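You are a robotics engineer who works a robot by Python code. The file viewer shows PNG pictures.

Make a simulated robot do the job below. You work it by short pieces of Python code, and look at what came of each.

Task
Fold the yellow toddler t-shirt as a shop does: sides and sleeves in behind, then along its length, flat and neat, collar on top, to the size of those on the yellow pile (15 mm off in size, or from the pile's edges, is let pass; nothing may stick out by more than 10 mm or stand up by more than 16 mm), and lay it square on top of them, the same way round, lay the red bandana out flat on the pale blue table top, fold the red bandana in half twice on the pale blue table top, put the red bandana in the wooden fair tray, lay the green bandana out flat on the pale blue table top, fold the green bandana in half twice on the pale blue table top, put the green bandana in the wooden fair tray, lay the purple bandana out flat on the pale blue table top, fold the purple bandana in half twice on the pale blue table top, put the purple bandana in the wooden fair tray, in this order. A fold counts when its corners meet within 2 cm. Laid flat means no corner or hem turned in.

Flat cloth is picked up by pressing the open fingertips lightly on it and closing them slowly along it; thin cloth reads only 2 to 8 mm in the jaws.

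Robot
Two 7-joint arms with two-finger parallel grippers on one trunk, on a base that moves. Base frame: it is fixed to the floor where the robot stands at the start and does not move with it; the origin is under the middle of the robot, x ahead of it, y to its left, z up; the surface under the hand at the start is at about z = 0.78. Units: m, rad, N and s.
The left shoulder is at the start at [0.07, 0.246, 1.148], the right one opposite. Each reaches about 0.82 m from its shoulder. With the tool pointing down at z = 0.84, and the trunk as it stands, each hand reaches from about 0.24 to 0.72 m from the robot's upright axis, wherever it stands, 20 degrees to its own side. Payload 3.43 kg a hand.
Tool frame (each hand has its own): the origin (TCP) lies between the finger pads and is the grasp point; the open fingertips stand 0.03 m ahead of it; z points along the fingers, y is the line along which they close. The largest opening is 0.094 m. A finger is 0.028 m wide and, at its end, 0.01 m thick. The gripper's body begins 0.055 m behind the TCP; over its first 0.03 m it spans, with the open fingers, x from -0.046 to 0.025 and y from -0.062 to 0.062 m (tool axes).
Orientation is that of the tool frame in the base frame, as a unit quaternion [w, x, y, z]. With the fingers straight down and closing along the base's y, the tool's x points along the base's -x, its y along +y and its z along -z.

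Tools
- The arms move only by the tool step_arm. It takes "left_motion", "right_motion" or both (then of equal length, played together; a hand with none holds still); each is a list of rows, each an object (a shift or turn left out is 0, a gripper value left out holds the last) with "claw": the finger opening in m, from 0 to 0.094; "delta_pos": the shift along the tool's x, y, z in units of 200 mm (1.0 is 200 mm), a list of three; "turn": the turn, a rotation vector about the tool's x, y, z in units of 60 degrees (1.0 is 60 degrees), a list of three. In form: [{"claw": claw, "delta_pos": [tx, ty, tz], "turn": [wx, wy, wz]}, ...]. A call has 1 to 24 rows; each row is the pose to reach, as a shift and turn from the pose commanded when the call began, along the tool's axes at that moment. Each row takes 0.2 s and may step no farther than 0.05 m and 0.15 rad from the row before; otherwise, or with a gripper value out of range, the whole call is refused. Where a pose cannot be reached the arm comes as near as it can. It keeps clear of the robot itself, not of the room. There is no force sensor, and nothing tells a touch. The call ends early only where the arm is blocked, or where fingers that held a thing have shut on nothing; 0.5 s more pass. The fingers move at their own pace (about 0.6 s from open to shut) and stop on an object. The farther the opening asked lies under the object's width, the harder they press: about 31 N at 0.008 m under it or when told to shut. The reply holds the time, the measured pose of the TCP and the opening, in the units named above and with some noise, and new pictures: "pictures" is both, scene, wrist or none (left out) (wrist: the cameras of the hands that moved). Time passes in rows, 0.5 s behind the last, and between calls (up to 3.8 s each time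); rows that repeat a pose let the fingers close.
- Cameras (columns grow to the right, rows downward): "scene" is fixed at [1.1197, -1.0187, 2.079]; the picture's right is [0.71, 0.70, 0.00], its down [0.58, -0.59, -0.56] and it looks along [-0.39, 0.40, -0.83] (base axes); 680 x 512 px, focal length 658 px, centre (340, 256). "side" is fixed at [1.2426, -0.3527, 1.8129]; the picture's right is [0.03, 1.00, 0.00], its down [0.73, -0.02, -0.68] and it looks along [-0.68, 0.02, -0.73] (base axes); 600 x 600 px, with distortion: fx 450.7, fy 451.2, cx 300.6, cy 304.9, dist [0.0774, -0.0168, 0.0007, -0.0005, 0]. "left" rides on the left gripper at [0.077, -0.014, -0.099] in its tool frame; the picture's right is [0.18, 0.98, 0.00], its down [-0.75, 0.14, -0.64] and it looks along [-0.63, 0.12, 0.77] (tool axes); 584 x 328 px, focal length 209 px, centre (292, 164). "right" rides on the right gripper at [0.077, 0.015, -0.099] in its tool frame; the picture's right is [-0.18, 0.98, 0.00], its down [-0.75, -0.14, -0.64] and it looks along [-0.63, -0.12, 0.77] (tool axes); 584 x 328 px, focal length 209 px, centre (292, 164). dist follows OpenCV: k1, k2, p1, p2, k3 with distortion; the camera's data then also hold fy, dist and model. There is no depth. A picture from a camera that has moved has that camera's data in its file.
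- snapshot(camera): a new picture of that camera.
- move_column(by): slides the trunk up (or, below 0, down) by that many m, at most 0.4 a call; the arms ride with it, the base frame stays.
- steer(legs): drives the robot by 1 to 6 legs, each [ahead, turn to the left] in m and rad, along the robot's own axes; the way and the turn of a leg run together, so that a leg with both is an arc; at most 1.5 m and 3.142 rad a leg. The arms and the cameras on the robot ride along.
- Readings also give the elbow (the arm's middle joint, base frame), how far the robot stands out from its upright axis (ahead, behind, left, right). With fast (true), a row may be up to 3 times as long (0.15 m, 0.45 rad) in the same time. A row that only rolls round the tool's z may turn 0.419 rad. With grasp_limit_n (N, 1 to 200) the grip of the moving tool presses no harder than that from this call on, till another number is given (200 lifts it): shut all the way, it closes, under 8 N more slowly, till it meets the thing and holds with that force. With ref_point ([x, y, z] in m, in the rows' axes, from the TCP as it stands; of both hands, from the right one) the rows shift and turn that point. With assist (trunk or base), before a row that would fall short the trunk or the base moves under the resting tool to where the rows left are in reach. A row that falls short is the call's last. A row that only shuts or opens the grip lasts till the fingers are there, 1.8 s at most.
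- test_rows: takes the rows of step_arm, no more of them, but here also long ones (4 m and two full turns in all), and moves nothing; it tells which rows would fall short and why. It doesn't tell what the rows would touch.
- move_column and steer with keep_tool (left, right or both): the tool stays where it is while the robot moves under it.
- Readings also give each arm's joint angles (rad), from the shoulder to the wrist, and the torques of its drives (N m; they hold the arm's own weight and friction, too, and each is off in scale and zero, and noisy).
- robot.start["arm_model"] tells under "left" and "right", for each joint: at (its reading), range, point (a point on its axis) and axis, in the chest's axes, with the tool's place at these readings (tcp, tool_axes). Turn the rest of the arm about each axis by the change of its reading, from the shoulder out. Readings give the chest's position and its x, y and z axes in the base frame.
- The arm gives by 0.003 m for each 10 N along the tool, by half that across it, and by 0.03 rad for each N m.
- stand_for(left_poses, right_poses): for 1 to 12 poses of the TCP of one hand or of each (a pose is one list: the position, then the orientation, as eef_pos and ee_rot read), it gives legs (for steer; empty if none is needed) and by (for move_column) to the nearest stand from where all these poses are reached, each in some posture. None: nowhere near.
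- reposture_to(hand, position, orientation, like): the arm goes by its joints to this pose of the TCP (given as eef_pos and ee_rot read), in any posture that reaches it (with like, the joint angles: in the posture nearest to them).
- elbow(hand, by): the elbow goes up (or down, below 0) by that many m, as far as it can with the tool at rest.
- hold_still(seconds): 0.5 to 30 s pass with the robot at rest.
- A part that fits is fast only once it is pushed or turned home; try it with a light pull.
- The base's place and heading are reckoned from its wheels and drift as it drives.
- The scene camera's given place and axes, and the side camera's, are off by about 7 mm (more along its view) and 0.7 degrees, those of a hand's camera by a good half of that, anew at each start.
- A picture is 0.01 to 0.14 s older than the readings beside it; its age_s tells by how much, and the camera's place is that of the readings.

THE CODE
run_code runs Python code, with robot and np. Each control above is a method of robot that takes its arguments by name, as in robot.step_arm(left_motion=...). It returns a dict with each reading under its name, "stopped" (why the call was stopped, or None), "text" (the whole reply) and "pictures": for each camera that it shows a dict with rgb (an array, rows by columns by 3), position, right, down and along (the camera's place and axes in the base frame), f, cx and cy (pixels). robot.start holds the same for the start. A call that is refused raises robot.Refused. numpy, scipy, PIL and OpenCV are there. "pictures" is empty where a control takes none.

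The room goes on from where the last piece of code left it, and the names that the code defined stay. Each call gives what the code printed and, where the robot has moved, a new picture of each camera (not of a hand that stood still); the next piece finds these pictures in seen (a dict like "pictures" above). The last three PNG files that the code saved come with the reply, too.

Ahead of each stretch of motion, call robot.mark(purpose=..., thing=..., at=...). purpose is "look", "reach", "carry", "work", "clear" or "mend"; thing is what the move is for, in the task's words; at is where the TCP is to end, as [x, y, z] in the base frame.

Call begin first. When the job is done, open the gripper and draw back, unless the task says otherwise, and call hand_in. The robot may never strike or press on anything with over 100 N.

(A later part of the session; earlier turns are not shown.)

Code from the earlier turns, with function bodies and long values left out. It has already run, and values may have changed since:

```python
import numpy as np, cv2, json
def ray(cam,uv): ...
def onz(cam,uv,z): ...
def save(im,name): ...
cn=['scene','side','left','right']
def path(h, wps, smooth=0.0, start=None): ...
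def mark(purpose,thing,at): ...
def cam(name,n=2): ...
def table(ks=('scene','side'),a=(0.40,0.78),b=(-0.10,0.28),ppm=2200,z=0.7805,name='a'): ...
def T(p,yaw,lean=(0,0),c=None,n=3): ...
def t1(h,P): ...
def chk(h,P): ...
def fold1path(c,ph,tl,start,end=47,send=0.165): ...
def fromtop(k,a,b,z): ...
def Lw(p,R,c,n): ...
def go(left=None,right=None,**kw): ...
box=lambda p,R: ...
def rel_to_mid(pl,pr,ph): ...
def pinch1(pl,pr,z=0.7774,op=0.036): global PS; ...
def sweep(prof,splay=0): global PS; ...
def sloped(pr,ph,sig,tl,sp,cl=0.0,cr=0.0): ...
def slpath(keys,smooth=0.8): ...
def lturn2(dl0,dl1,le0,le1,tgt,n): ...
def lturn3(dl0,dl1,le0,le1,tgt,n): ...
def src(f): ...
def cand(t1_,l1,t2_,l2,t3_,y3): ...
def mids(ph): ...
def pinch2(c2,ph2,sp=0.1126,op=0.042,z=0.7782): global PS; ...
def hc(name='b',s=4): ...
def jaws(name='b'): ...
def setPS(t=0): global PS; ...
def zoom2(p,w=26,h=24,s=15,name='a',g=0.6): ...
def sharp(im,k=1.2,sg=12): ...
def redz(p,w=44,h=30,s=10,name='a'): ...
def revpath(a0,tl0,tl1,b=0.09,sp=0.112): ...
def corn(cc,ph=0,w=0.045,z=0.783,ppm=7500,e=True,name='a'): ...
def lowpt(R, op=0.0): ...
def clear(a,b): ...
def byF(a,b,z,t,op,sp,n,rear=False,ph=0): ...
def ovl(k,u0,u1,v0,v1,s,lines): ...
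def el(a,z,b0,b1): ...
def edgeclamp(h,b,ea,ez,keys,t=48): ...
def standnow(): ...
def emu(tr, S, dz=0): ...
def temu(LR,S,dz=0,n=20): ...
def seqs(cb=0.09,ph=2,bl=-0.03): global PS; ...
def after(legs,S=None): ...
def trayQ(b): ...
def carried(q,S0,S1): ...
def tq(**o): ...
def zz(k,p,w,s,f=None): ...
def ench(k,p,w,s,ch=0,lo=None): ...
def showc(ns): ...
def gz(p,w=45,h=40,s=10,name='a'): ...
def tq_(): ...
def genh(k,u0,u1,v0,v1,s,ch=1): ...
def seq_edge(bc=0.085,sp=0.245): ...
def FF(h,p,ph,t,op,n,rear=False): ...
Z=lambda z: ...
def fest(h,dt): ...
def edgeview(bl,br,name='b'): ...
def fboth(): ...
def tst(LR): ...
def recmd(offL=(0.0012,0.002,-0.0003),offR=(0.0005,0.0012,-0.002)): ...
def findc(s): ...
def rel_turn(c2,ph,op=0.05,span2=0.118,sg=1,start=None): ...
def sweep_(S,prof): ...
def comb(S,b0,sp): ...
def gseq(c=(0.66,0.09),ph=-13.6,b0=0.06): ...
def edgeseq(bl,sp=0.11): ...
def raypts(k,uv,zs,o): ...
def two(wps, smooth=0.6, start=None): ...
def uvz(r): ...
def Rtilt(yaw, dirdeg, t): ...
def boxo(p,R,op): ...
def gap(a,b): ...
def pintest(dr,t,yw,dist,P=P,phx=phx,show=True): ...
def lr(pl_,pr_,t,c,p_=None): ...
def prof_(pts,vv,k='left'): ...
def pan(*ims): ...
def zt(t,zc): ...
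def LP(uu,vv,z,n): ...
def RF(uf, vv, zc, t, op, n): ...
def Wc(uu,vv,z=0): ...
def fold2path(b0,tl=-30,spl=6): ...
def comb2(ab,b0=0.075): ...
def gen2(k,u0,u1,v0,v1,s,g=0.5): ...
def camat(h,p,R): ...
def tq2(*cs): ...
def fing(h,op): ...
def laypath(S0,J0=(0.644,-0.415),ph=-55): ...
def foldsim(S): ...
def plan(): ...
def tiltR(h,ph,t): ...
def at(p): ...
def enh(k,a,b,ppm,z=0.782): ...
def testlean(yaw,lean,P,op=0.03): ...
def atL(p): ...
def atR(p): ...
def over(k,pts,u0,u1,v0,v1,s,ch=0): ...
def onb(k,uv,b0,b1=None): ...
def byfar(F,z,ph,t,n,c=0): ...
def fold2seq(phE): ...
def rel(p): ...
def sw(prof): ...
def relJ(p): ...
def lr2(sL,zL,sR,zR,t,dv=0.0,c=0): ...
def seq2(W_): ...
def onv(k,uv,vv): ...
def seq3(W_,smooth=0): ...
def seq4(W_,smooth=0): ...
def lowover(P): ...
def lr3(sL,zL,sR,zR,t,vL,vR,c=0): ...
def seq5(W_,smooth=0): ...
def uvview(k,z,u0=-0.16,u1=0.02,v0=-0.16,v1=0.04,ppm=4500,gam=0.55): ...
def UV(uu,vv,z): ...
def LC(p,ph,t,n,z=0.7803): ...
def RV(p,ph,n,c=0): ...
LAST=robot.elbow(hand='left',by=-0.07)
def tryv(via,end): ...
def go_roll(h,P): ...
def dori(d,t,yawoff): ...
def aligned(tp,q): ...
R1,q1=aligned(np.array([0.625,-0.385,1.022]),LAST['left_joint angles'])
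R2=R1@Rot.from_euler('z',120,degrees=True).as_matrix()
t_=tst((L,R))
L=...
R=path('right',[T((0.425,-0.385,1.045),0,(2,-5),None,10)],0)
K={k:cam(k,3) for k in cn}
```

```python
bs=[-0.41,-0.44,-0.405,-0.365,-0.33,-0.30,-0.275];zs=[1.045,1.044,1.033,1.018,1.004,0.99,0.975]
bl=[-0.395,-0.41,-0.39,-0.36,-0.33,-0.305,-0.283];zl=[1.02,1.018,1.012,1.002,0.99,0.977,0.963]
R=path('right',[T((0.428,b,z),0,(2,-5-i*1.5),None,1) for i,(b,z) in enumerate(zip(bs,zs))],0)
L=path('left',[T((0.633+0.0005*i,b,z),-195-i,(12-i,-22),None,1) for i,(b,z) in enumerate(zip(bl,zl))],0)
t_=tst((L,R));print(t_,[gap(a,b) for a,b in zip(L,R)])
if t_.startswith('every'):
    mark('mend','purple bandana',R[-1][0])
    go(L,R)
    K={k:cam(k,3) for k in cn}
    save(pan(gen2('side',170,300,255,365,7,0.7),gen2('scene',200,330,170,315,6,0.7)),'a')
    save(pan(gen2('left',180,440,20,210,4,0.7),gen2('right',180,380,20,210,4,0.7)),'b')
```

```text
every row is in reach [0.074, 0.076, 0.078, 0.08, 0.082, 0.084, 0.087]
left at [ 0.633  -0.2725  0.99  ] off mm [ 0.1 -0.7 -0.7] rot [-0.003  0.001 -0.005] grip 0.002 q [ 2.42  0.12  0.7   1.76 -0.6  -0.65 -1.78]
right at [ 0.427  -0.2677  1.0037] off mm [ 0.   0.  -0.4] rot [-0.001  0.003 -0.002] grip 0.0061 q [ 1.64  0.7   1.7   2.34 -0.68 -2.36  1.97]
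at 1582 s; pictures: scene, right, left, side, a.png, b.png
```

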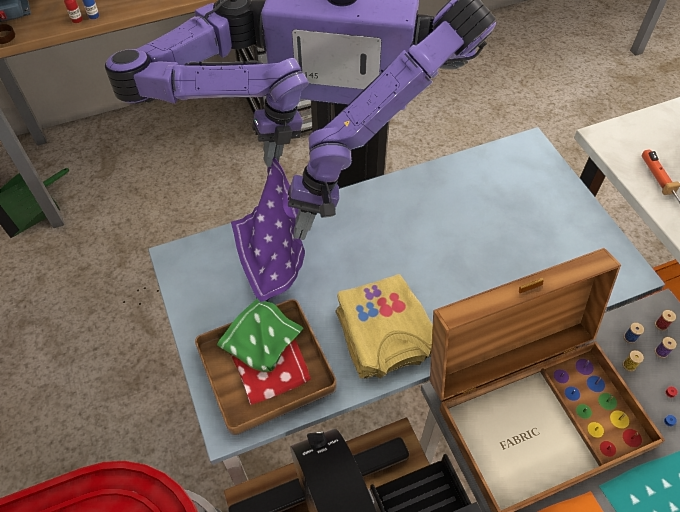

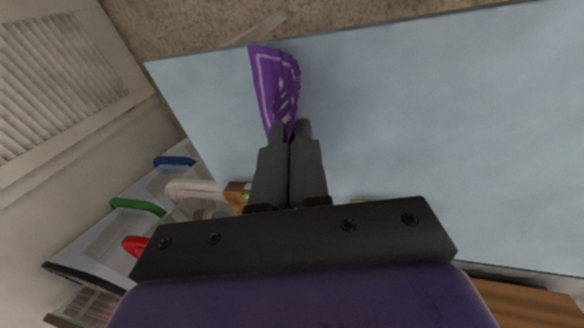

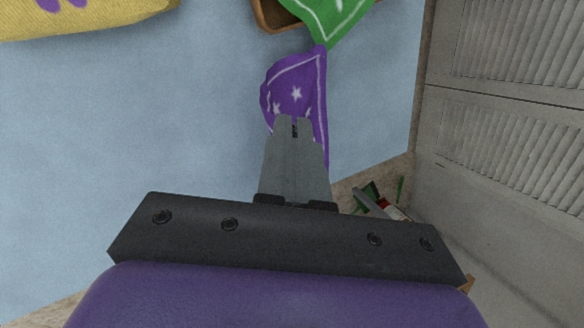

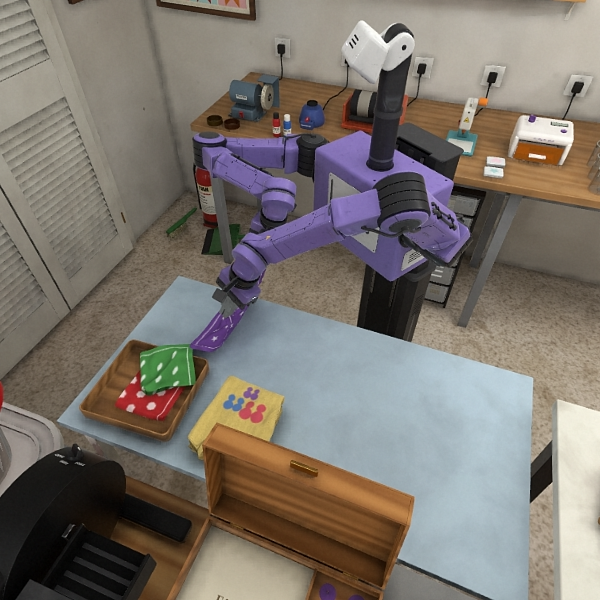

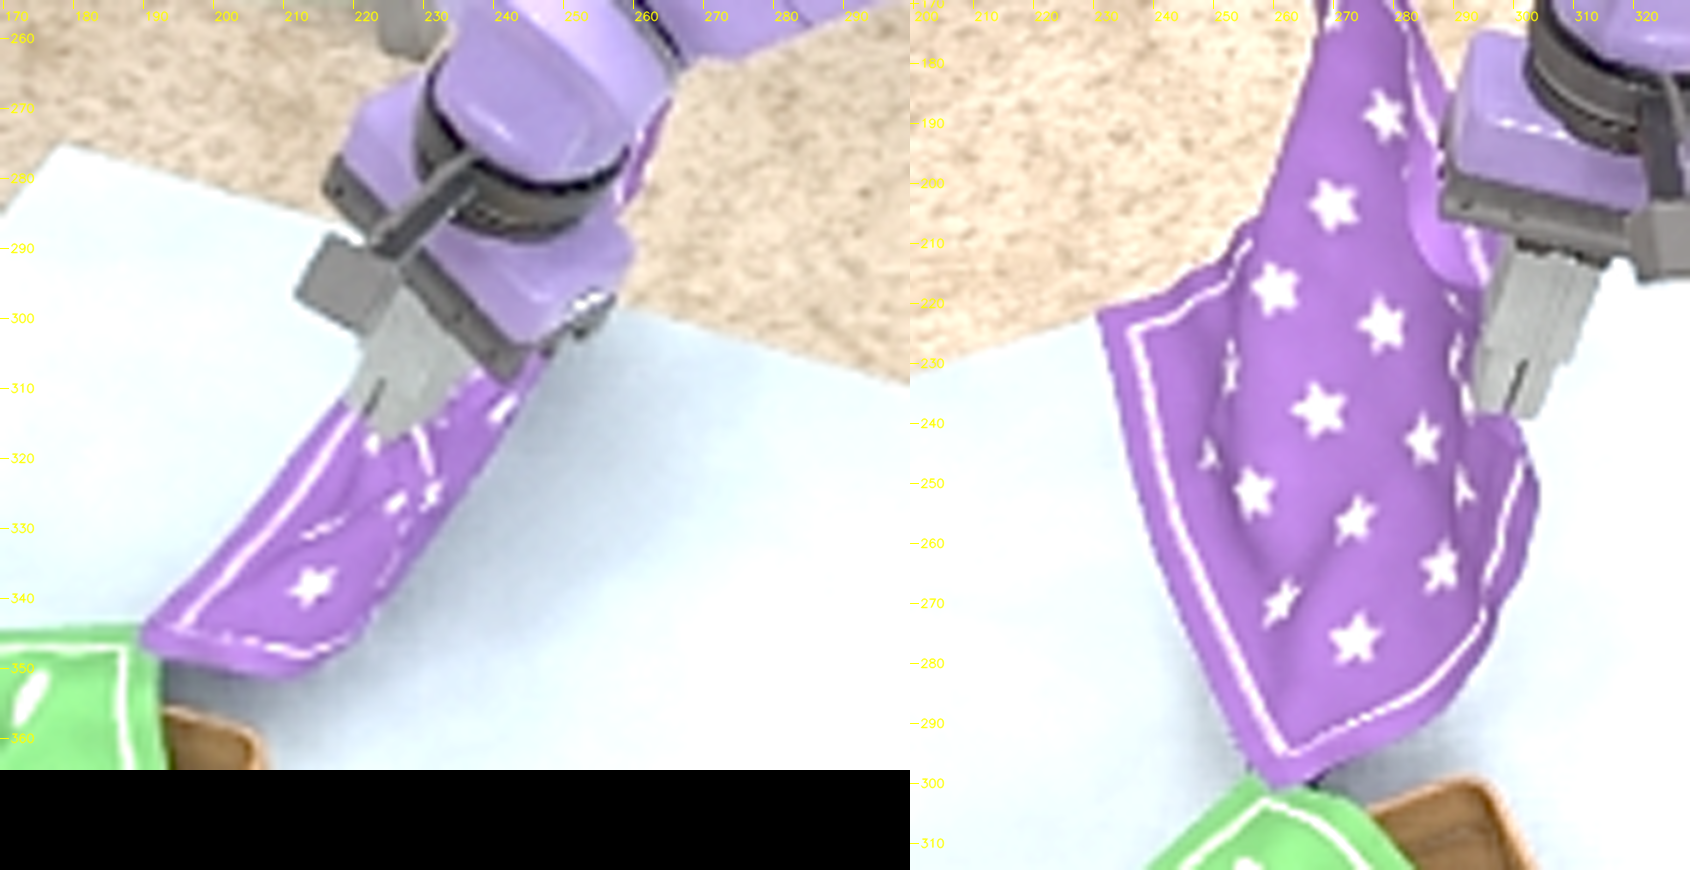

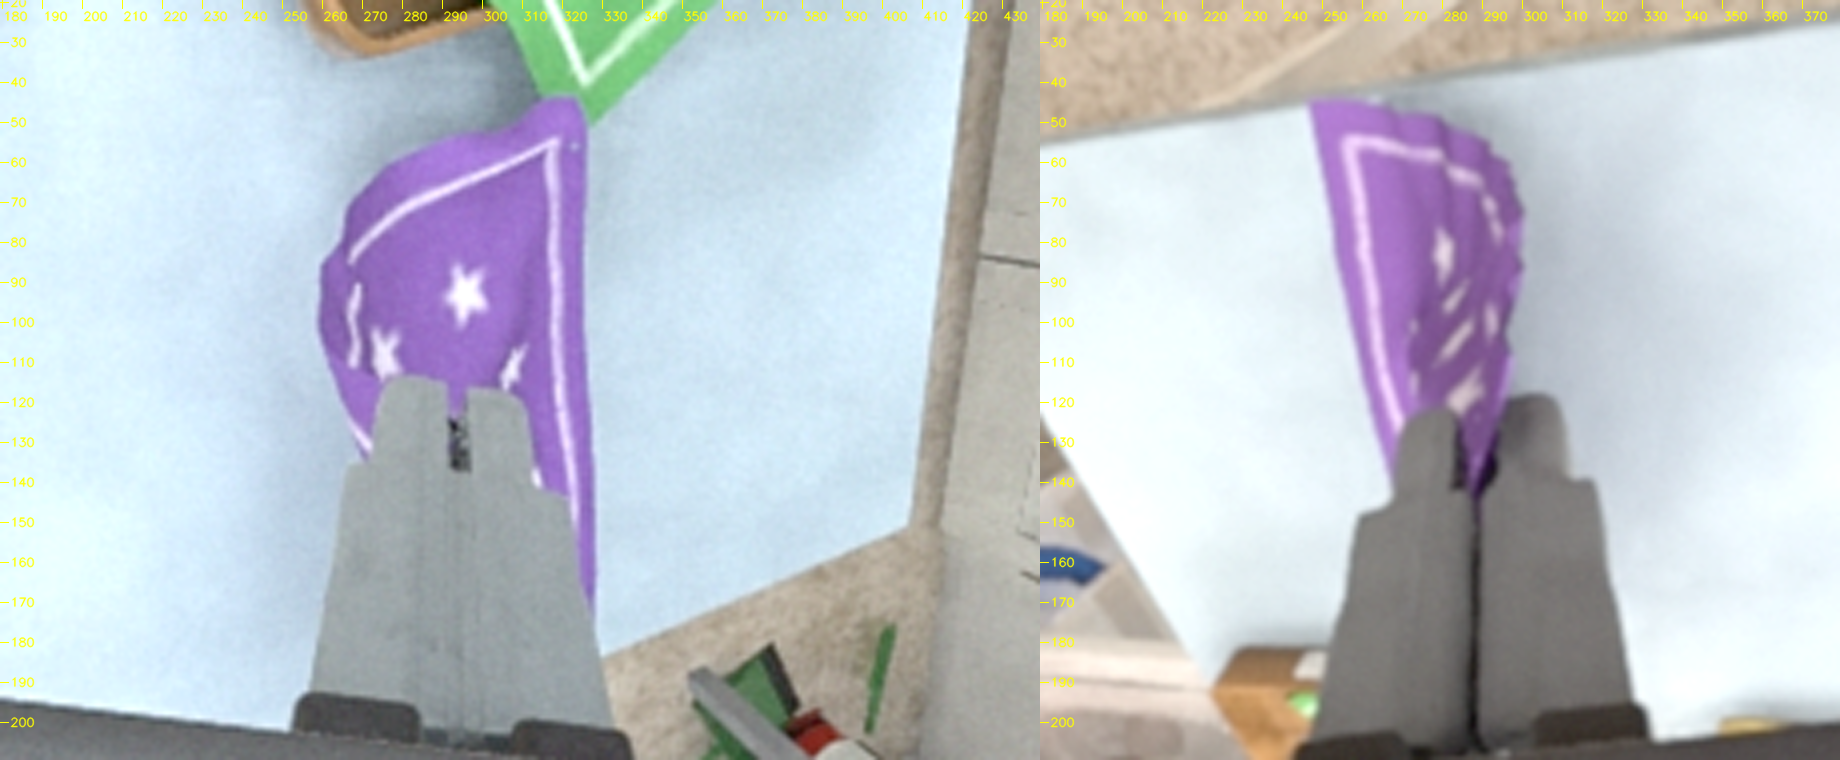

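```python
print('Pd',onz(K['scene'],np.array((230.7,221.3)),0.782),onz(K['right'],np.array((247.3,45)),0.782))
print('J',tq(side=(191,345),scene=(260,299.5),left=(324,47)))
L=path('left',[T((0.640,-0.235,0.905),-208,(4,-16),None,4),T((0.644,-0.195,0.845),-216,(2,-8),None,4),T((0.647,-0.175,0.80),-225,(0,0),None,4)],0.7)
for le in [(-12,-28),(-5,-25),(0,-20),(0,-35)]:
    R=path('right',[T((0.432,-0.215,0.915),0,(le[0]/3,-18),None,4),T((0.436,-0.168,0.85),0,(le[0]*2/3,(le[1]-18)/2),None,4),T((0.438,-0.145,0.802),0,le,None,4)],0.7)
    print(le,tst((L,R))[:300],min(gap(a,b) for a,b in zip(L,R)))
```

```text
Pd [ 0.40571309 -0.38691063  0.782     ] [ 0.40290939 -0.38359168  0.782     ]
J (array([ 0.667 , -0.3917,  0.8151]), [1.8, 1.1, 2.1])
(-12, -28) every row is in reach 0.07
(-5, -25) every row is in reach 0.078
(0, -20) every row is in reach 0.083
(0, -35) every row is in reach 0.083
at 1582 s; pictures: scene, side
```

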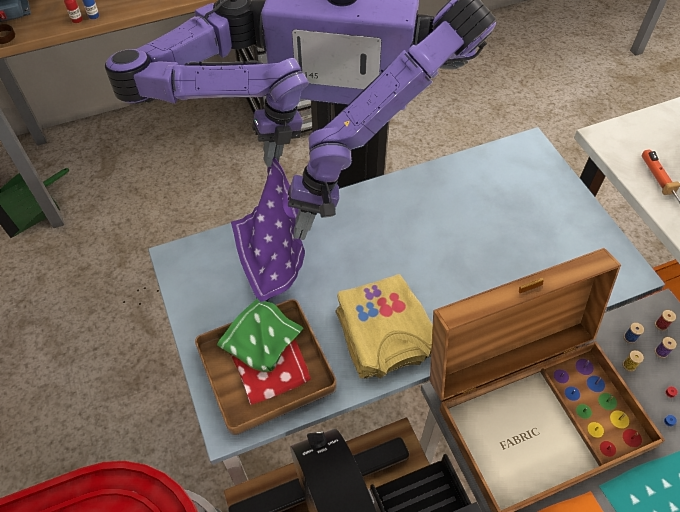

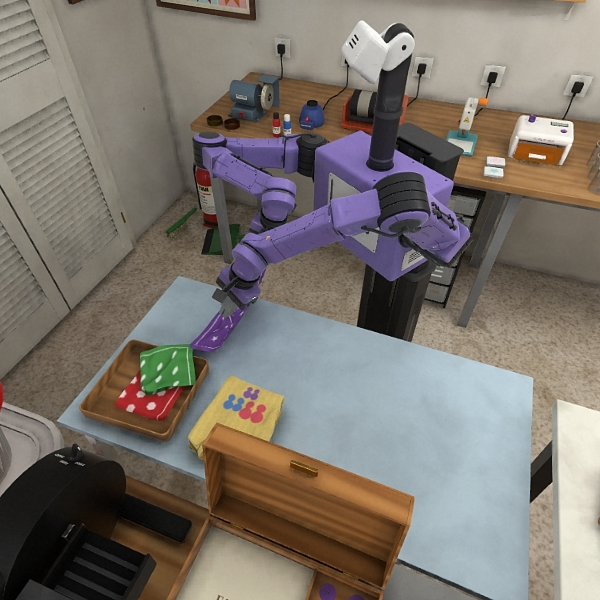

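```python
L=path('left',[T((0.637,-0.238,0.905),-208,(4,-16),None,4),T((0.639,-0.198,0.845),-216,(2,-8),None,4),T((0.641,-0.177,0.797),-225,(0,0),None,4)],0.7)
le=(-10,-30)
R=path('right',[T((0.430,-0.215,0.915),0,(le[0]/3,-18),None,4),T((0.431,-0.170,0.85),0,(le[0]*2/3,-25),None,4),T((0.432,-0.148,0.800),0,le,None,4)],0.7)
mark('mend','purple bandana',R[-1][0])
go(L,R)
K={k:cam(k,3) for k in cn}
table(a=(0.36,0.74),b=(-0.46,-0.06),ppm=2400,z=0.783)
save(pan(gen2('left',180,440,20,210,4,0.7),gen2('right',180,380,20,210,4,0.7)),'b')
```

```text
left at [ 0.6424 -0.1785  0.8268] off mm [ 1.4 -1.5 -0.2] rot [-0.008 -0.    -0.003] grip 0.002 q [ 2.08  0.12  0.59  1.7  -0.72 -0.83 -2.15]
right at [ 0.4368 -0.1326  0.8252] off mm [-0.2  0.5 -0.3] rot [ 0.     0.    -0.002] grip 0.0061 q [ 1.41 -0.06  1.24  1.84 -0.85 -2.35  2.29]
at 1585 s; pictures: scene, right, left, side, a.png, b.png
```

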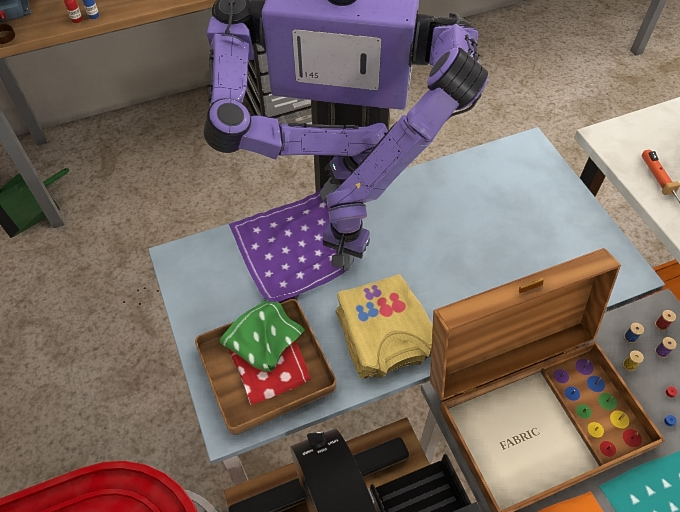

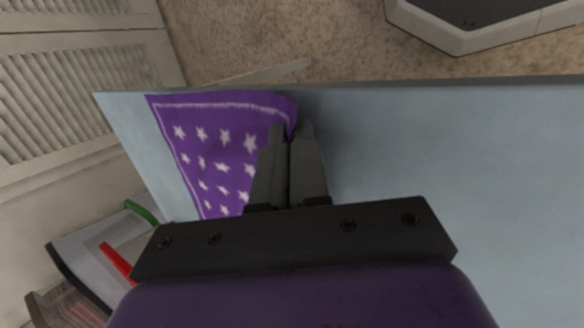

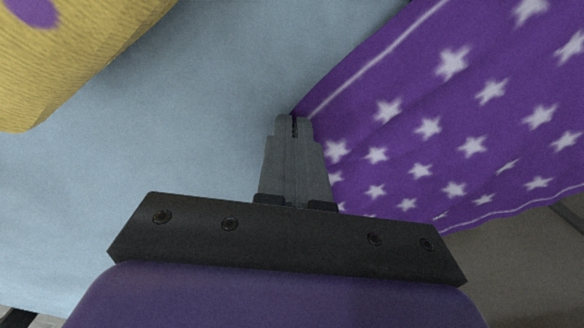

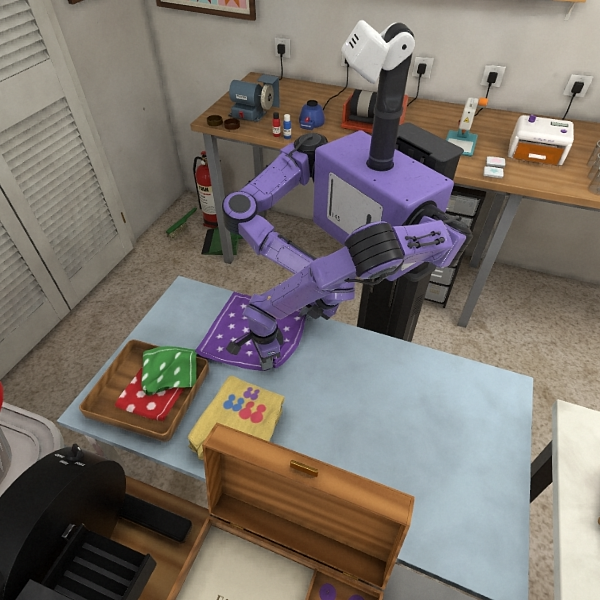

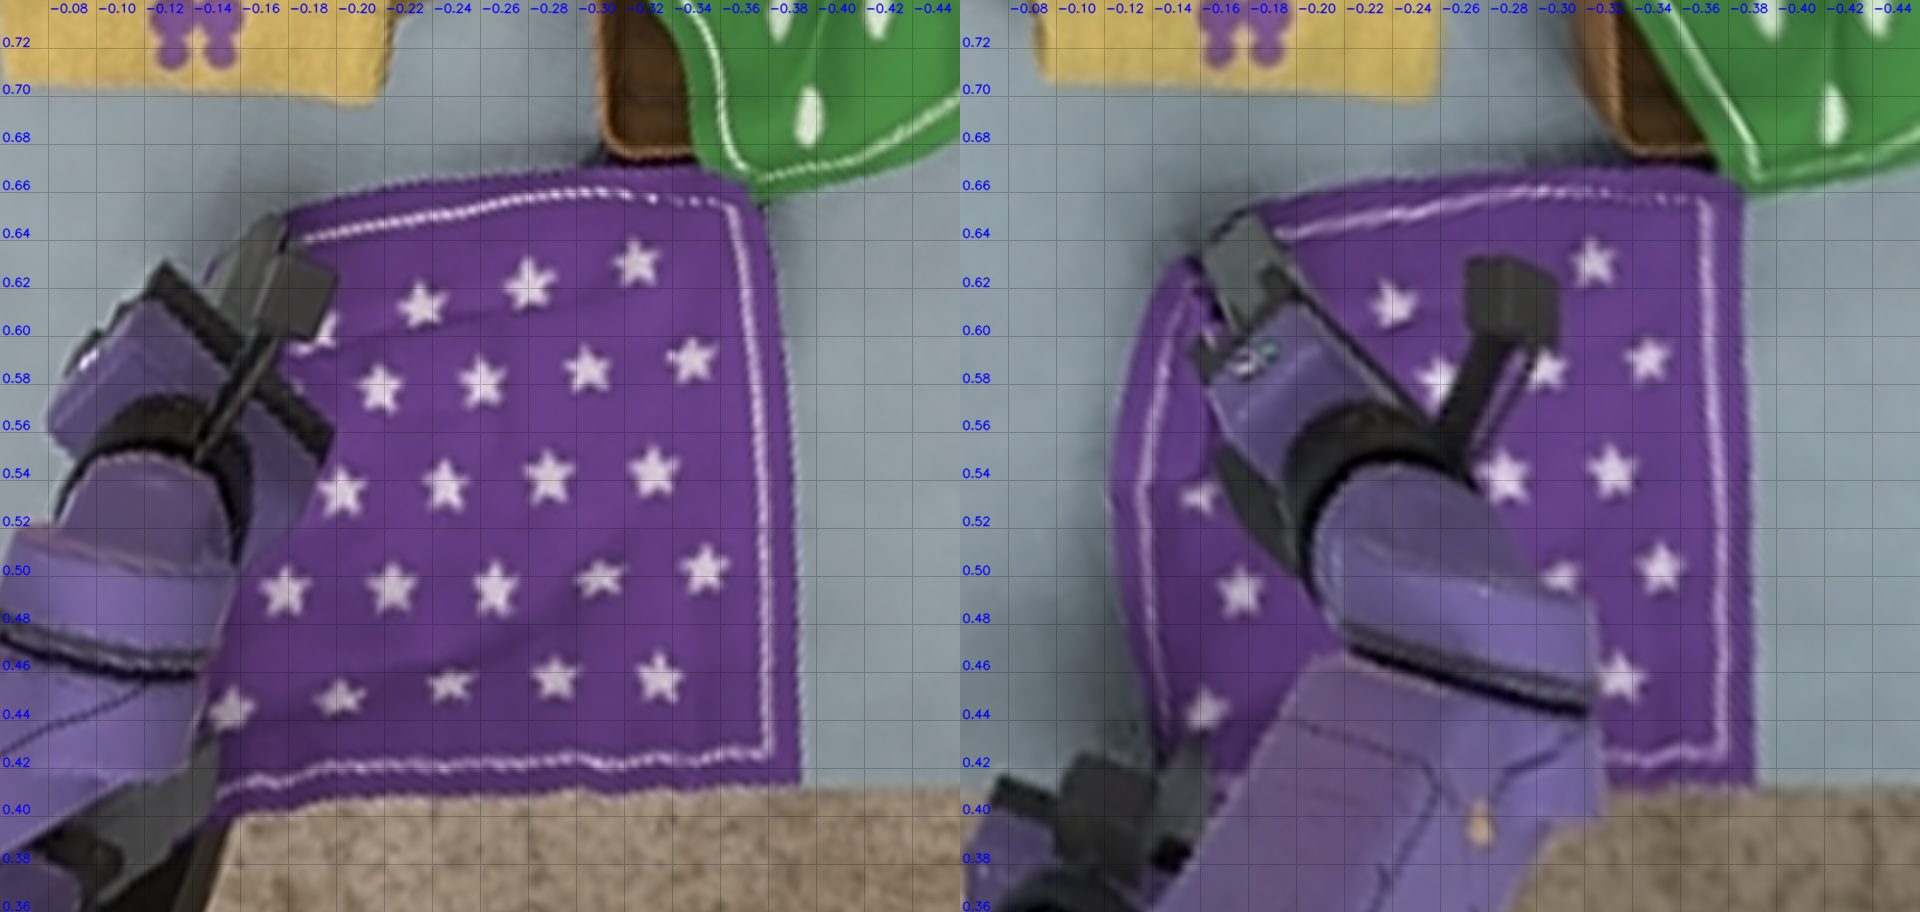

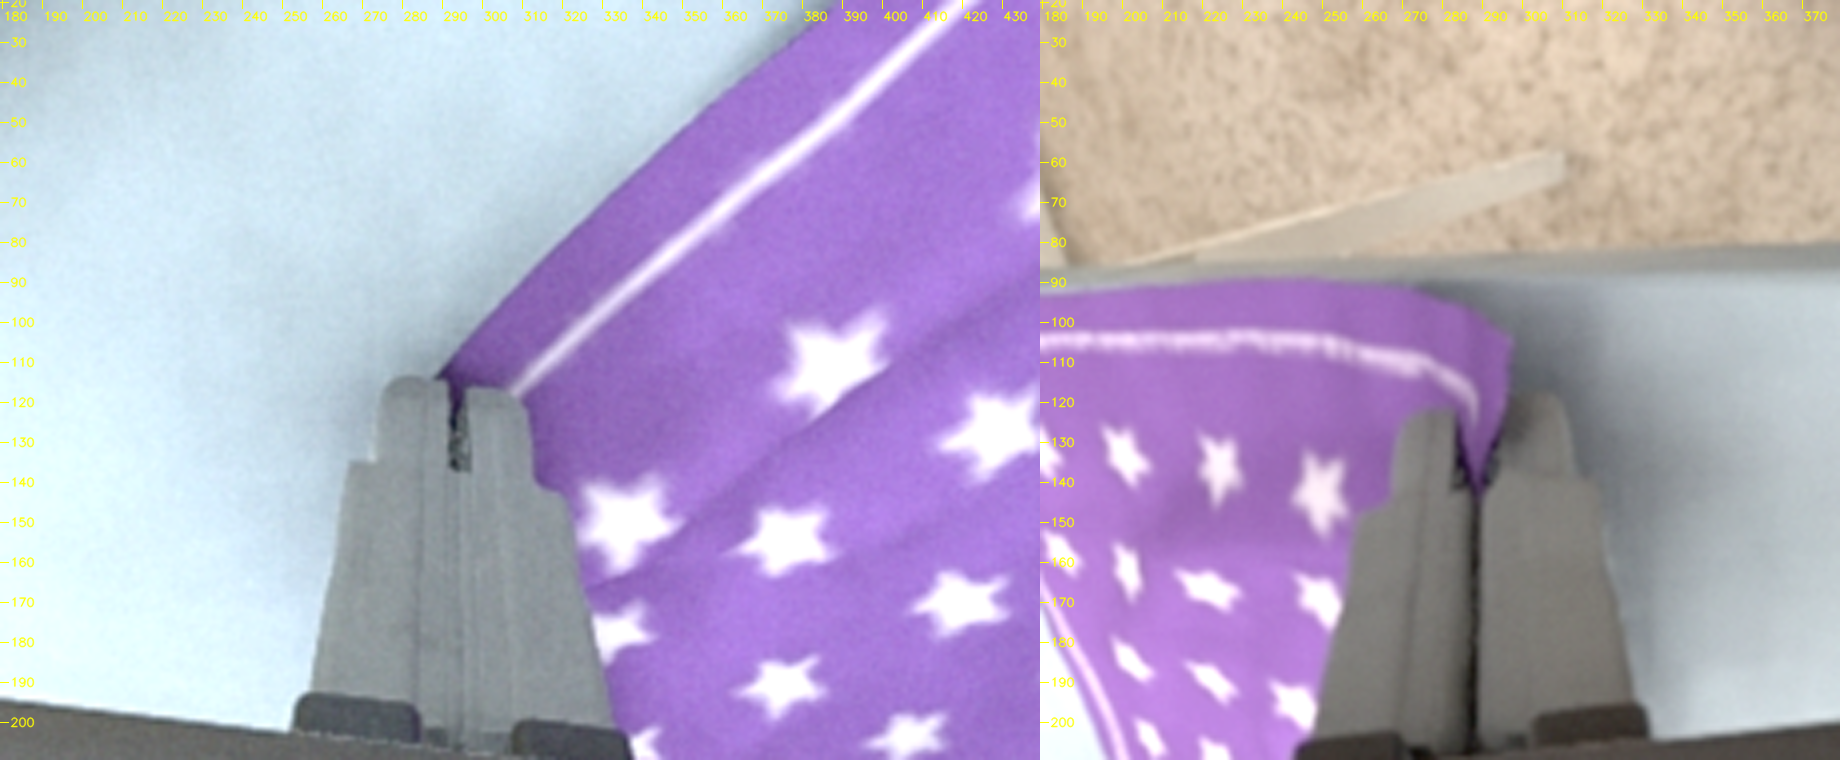

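```python
dg=np.array([1,1,0])/2**0.5
p0=np.array([0.643,-0.173,0.783])
L=path('left',[T(p0,-225,(0,0),None,3),T(p0+dg*0.008,-225,(0,0),0.016,2),T(p0+dg*0.02,-225,(0,0),0.04,3),T(p0+dg*0.02+Z(0.03),-225,(0,0),0.04,3)],0)
R=path('right',[T((0.434,-0.143,0.794),0,le,None,3),T((0.434,-0.136,0.795),0,le,0.018,2),T((0.434,-0.128,0.798),0,le,0.032,3),T((0.438,-0.112,0.835),0,(-6,-24),0.032,3)],0)
mark('clear','purple bandana',R[-1][0])
go(L,R)
K={k:cam(k,3) for k in cn}
table(a=(0.36,0.74),b=(-0.46,-0.06),ppm=2400,z=0.783)
save(pan(gen2('left',200,400,40,210,5,0.7),gen2('right',200,380,40,210,5,0.7)),'b')
```

```text
left at [ 0.6583 -0.1597  0.8421] off mm [ 1.2 -0.9 -0.9] rot [-0.007  0.003 -0.003] grip 0.0403 q [ 2.13  0.19  0.57  1.74 -0.71 -0.85 -2.19]
right at [ 0.4414 -0.0992  0.862 ] off mm [ 0.3  0.6 -0.2] rot [-0.001  0.006  0.001] grip 0.0325 q [ 1.44 -0.08  1.35  1.89 -0.84 -2.33  2.31]
at 1588 s; pictures: scene, right, left, side, a.png, b.png
```

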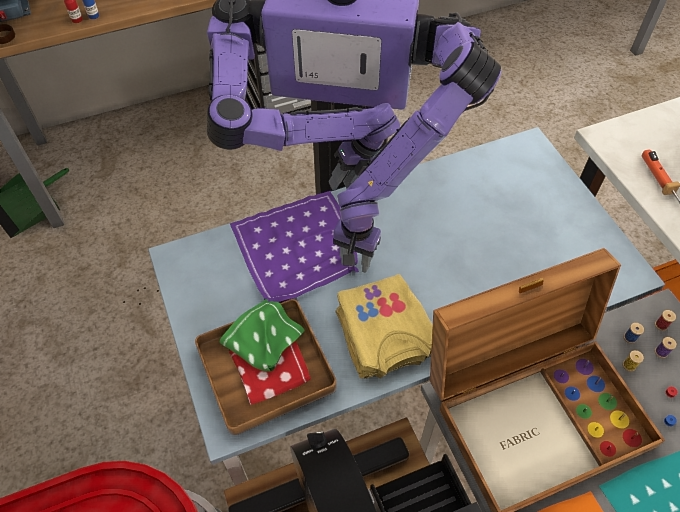

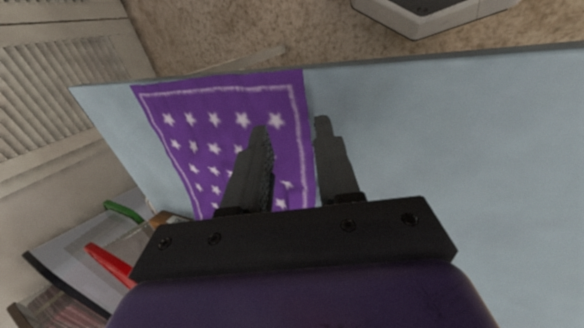

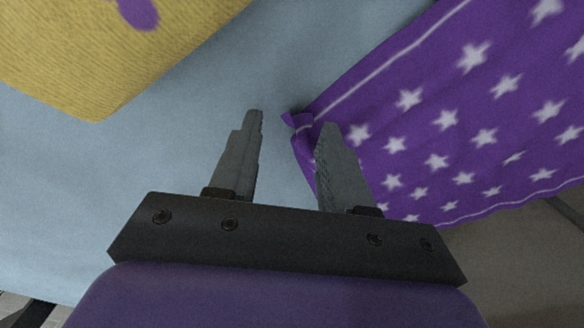

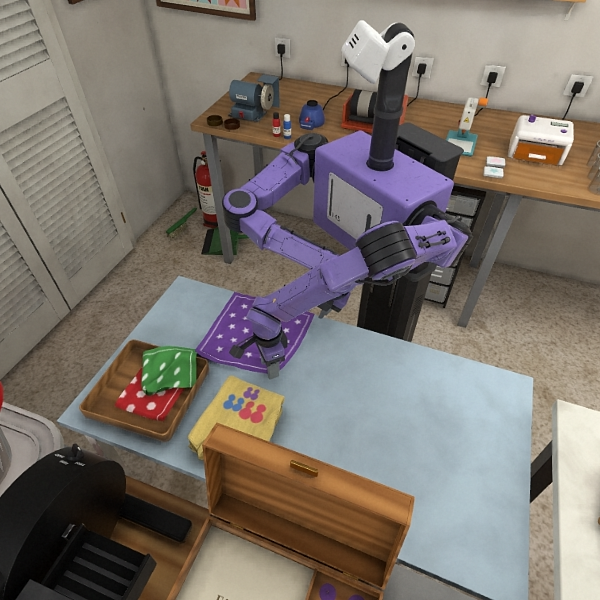

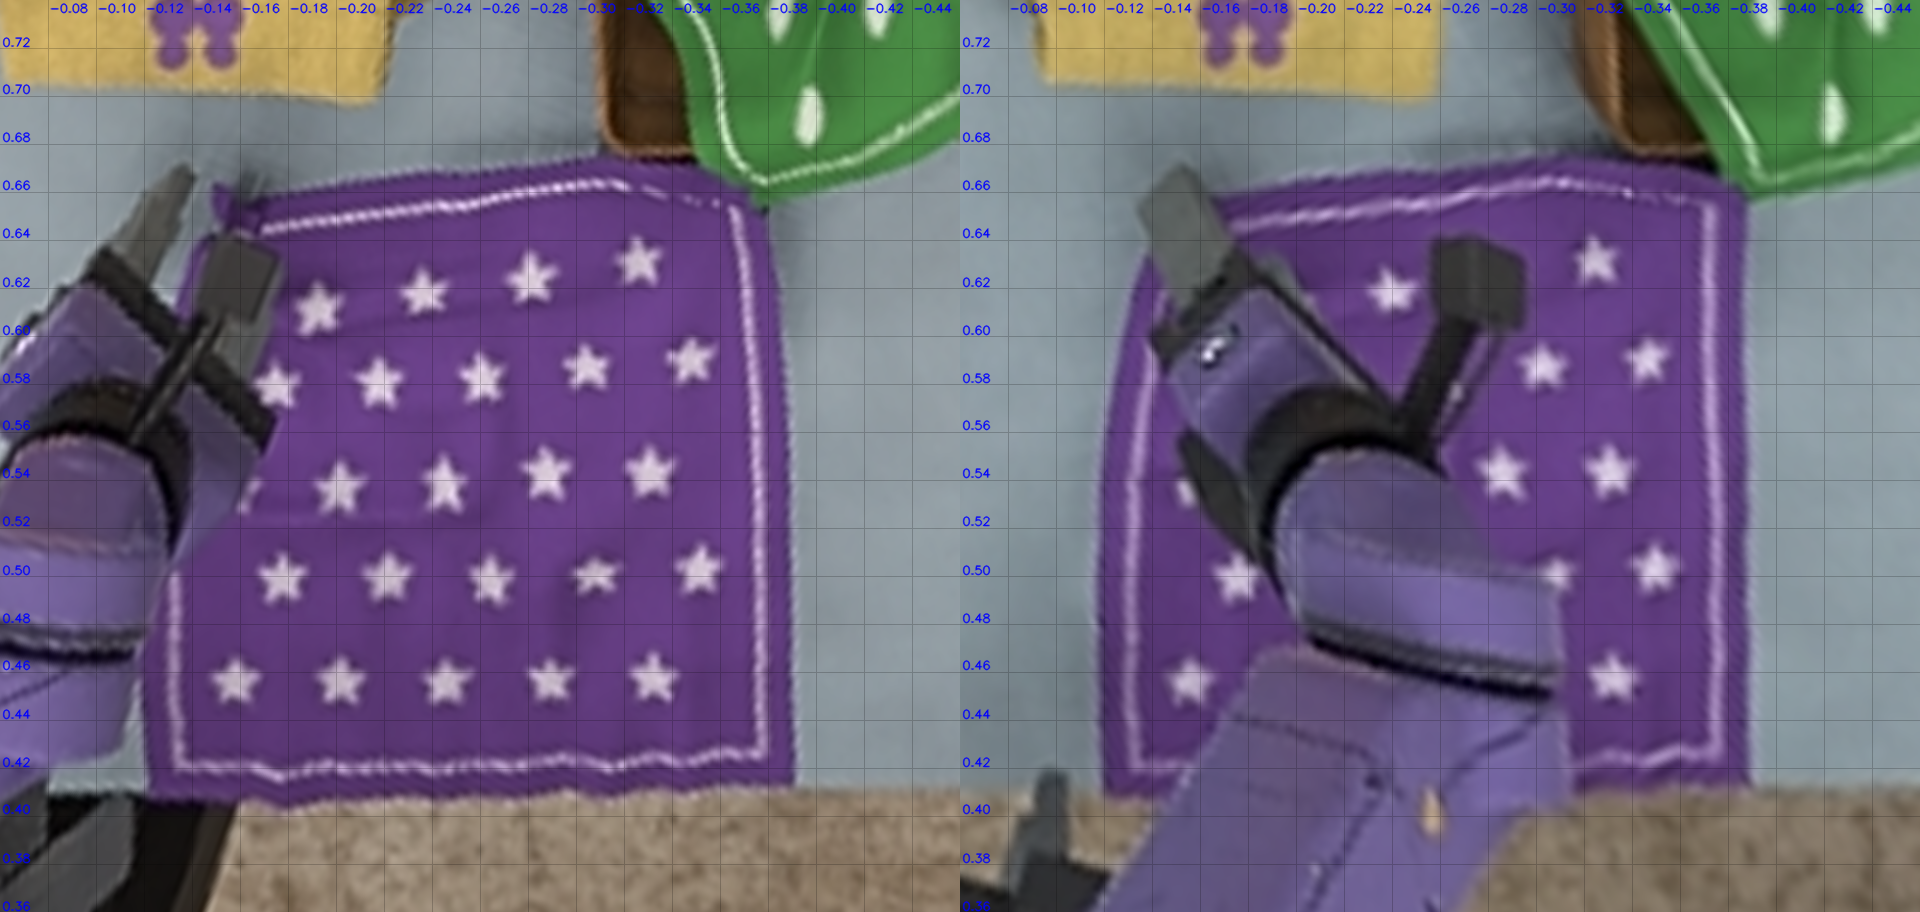

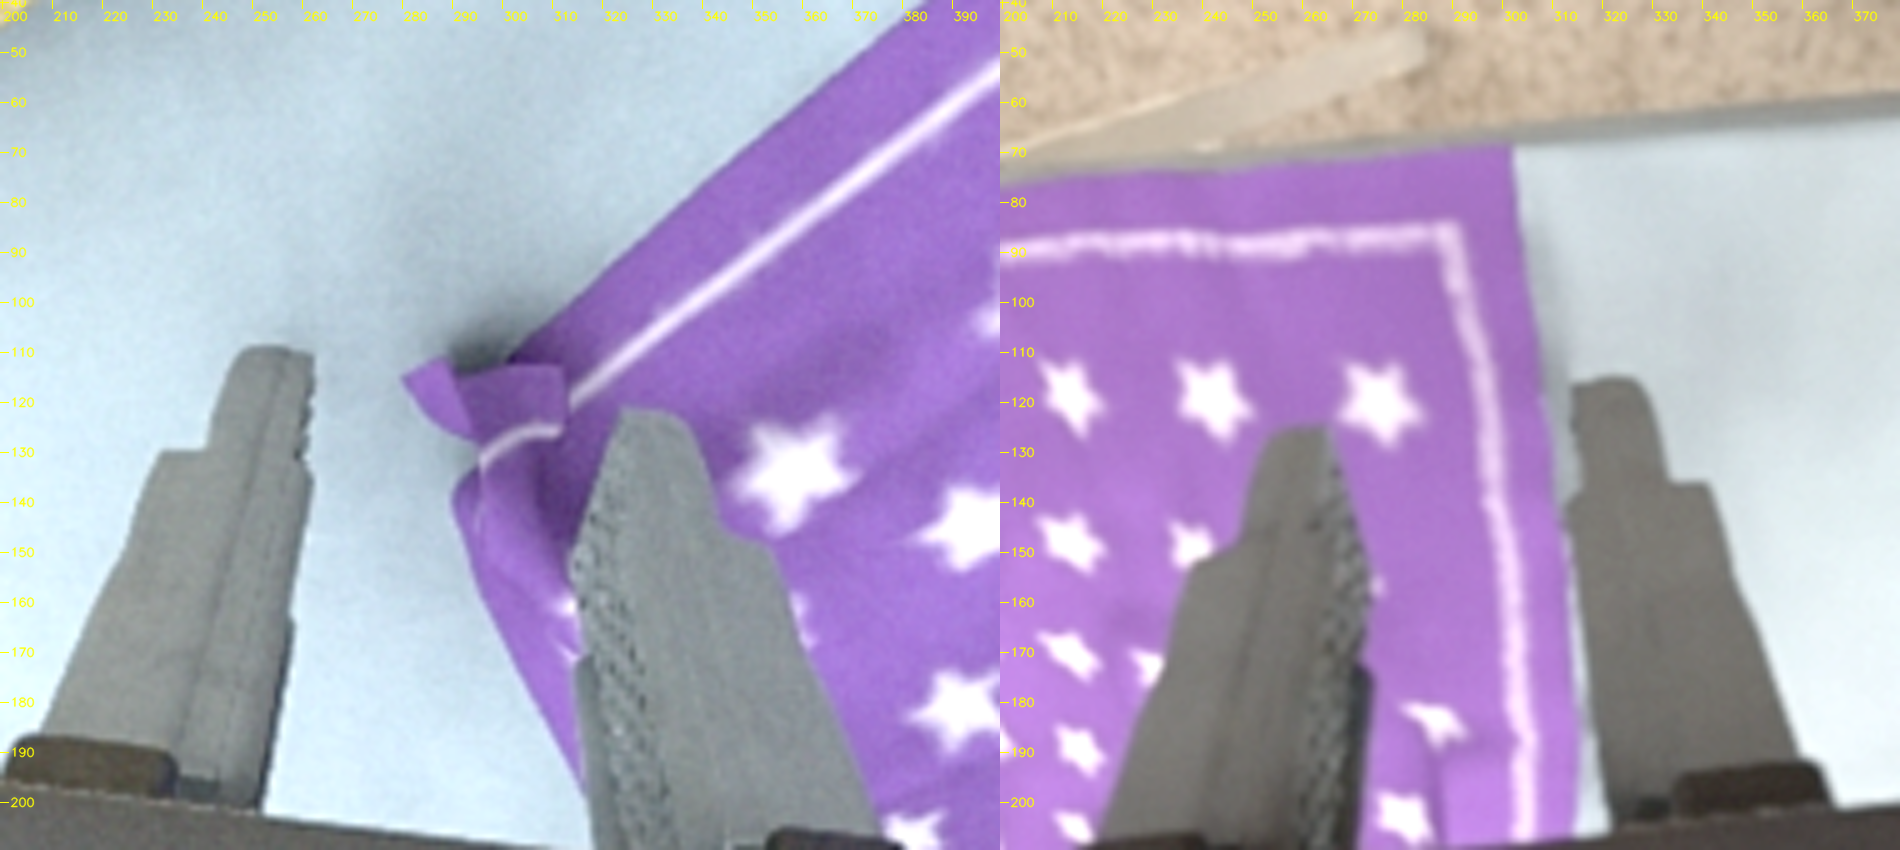

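```python
save(pan(genh('left',270,330,95,160,15,0),genh('scene',335,370,250,285,26,0)),'a')
for uv in [(279,115),(287.5,111),(293,127),(312,112.5),(311,126),(301,111),(290,138)]:
    print(uv,[np.round(onz(K['left'],np.array(uv,float),z),4)[:2] for z in(0.782,0.79,0.80)])
```

```text
(279, 115) [array([ 0.663 , -0.1511]), array([ 0.666 , -0.1537]), array([ 0.6697, -0.1569])]
(287.5, 111) [array([ 0.6619, -0.1589]), array([ 0.665 , -0.1611]), array([ 0.6688, -0.1638])]
(293, 127) [array([ 0.6473, -0.1543]), array([ 0.6511, -0.1567]), array([ 0.6558, -0.1598])]
(312, 112.5) [array([ 0.6495, -0.1745]), array([ 0.6532, -0.1759]), array([ 0.6578, -0.1777])]
(311, 126) [array([ 0.6393, -0.1675]), array([ 0.6435, -0.1692]), array([ 0.6487, -0.1714])]
(301, 111) [array([ 0.6557, -0.1679]), array([ 0.6591, -0.1696]), array([ 0.6633, -0.1718])]
(290, 138) [array([ 0.6397, -0.1459]), array([ 0.6438, -0.1488]), array([ 0.649 , -0.1523])]
at 1588 s; pictures: a.png
```

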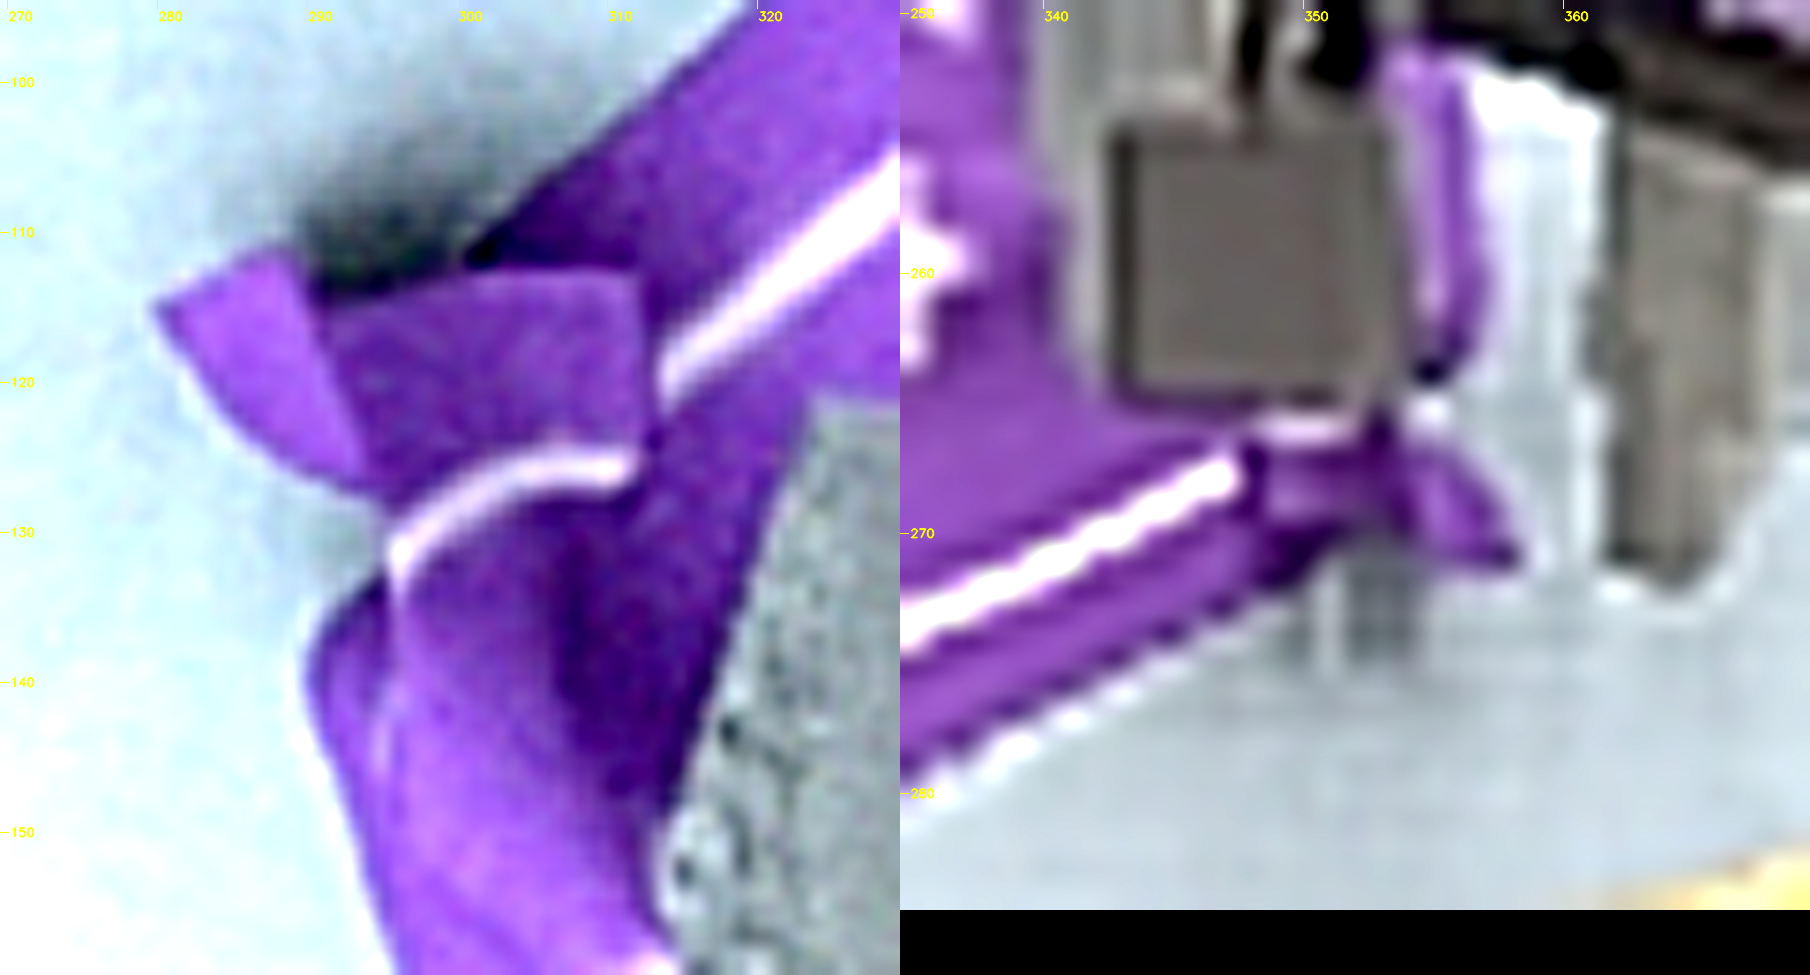

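```python
print(tq(left=(279.5,115),scene=(358.3,271)),tq(left=(311.5,112.5),scene=(348,270)))
p0=np.array([0.649,-0.1687,0.0])
L=path('left',[T(p0+Z(0.80),-225,(0,0),0.025,3),T(p0+Z(0.7787),-225,(0,0),0.025,4),T(p0+Z(0.7787),-225,(0,0),0.025,1),T(p0+dg*0.016+Z(0.7787),-225,(0,0),0.057,6),T(p0+dg*0.016+Z(0.7787),-225,(0,0),0.057,1),T(p0+dg*0.016+Z(0.82),-225,(0,0),0.057,3)],0)
R=path('right',[T((0.44,-0.25,0.86),0,(0,-8),0.03,6),T((0.48,-0.42,0.87),0,(10,0),0.025,6),T((0.60,-0.53,0.875),2,(22,0),0.022,6)],1.0)
t_=tst((L,R));print(t_,min(gap(a,b) for a,b in zip(L,R)))
if t_.startswith('every'):
    mark('mend','purple bandana',L[-1][0])
    go(L,R)
    K={k:cam(k,3) for k in cn}
    table(a=(0.36,0.74),b=(-0.46,-0.06),ppm=2400,z=0.783)
    save(pan(gen2('left',200,400,40,210,5,0.7)),'b')
```

```text
(array([ 0.6646, -0.1521,  0.7881]), [1.2, 1.2]) (array([ 0.6574, -0.1758,  0.7973]), [1.3, 1.3])
every row is in reach 0.083
left at [ 0.6614 -0.1588  0.8492] off mm [ 1.  -1.4 -0.8] rot [-0.005 -0.007 -0.003] grip 0.0574 q [ 2.14  0.2   0.57  1.75 -0.71 -0.86 -2.19]
right at [ 0.5882 -0.5302  0.9017] off mm [-0.5 -0.2 -1.1] rot [ 0.003  0.006 -0.   ] grip 0.0235 q [ 1.05  0.85  2.11  1.54 -1.46 -1.57  0.46]
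at 1592 s; pictures: scene, right, left, side, a.png, b.png
```

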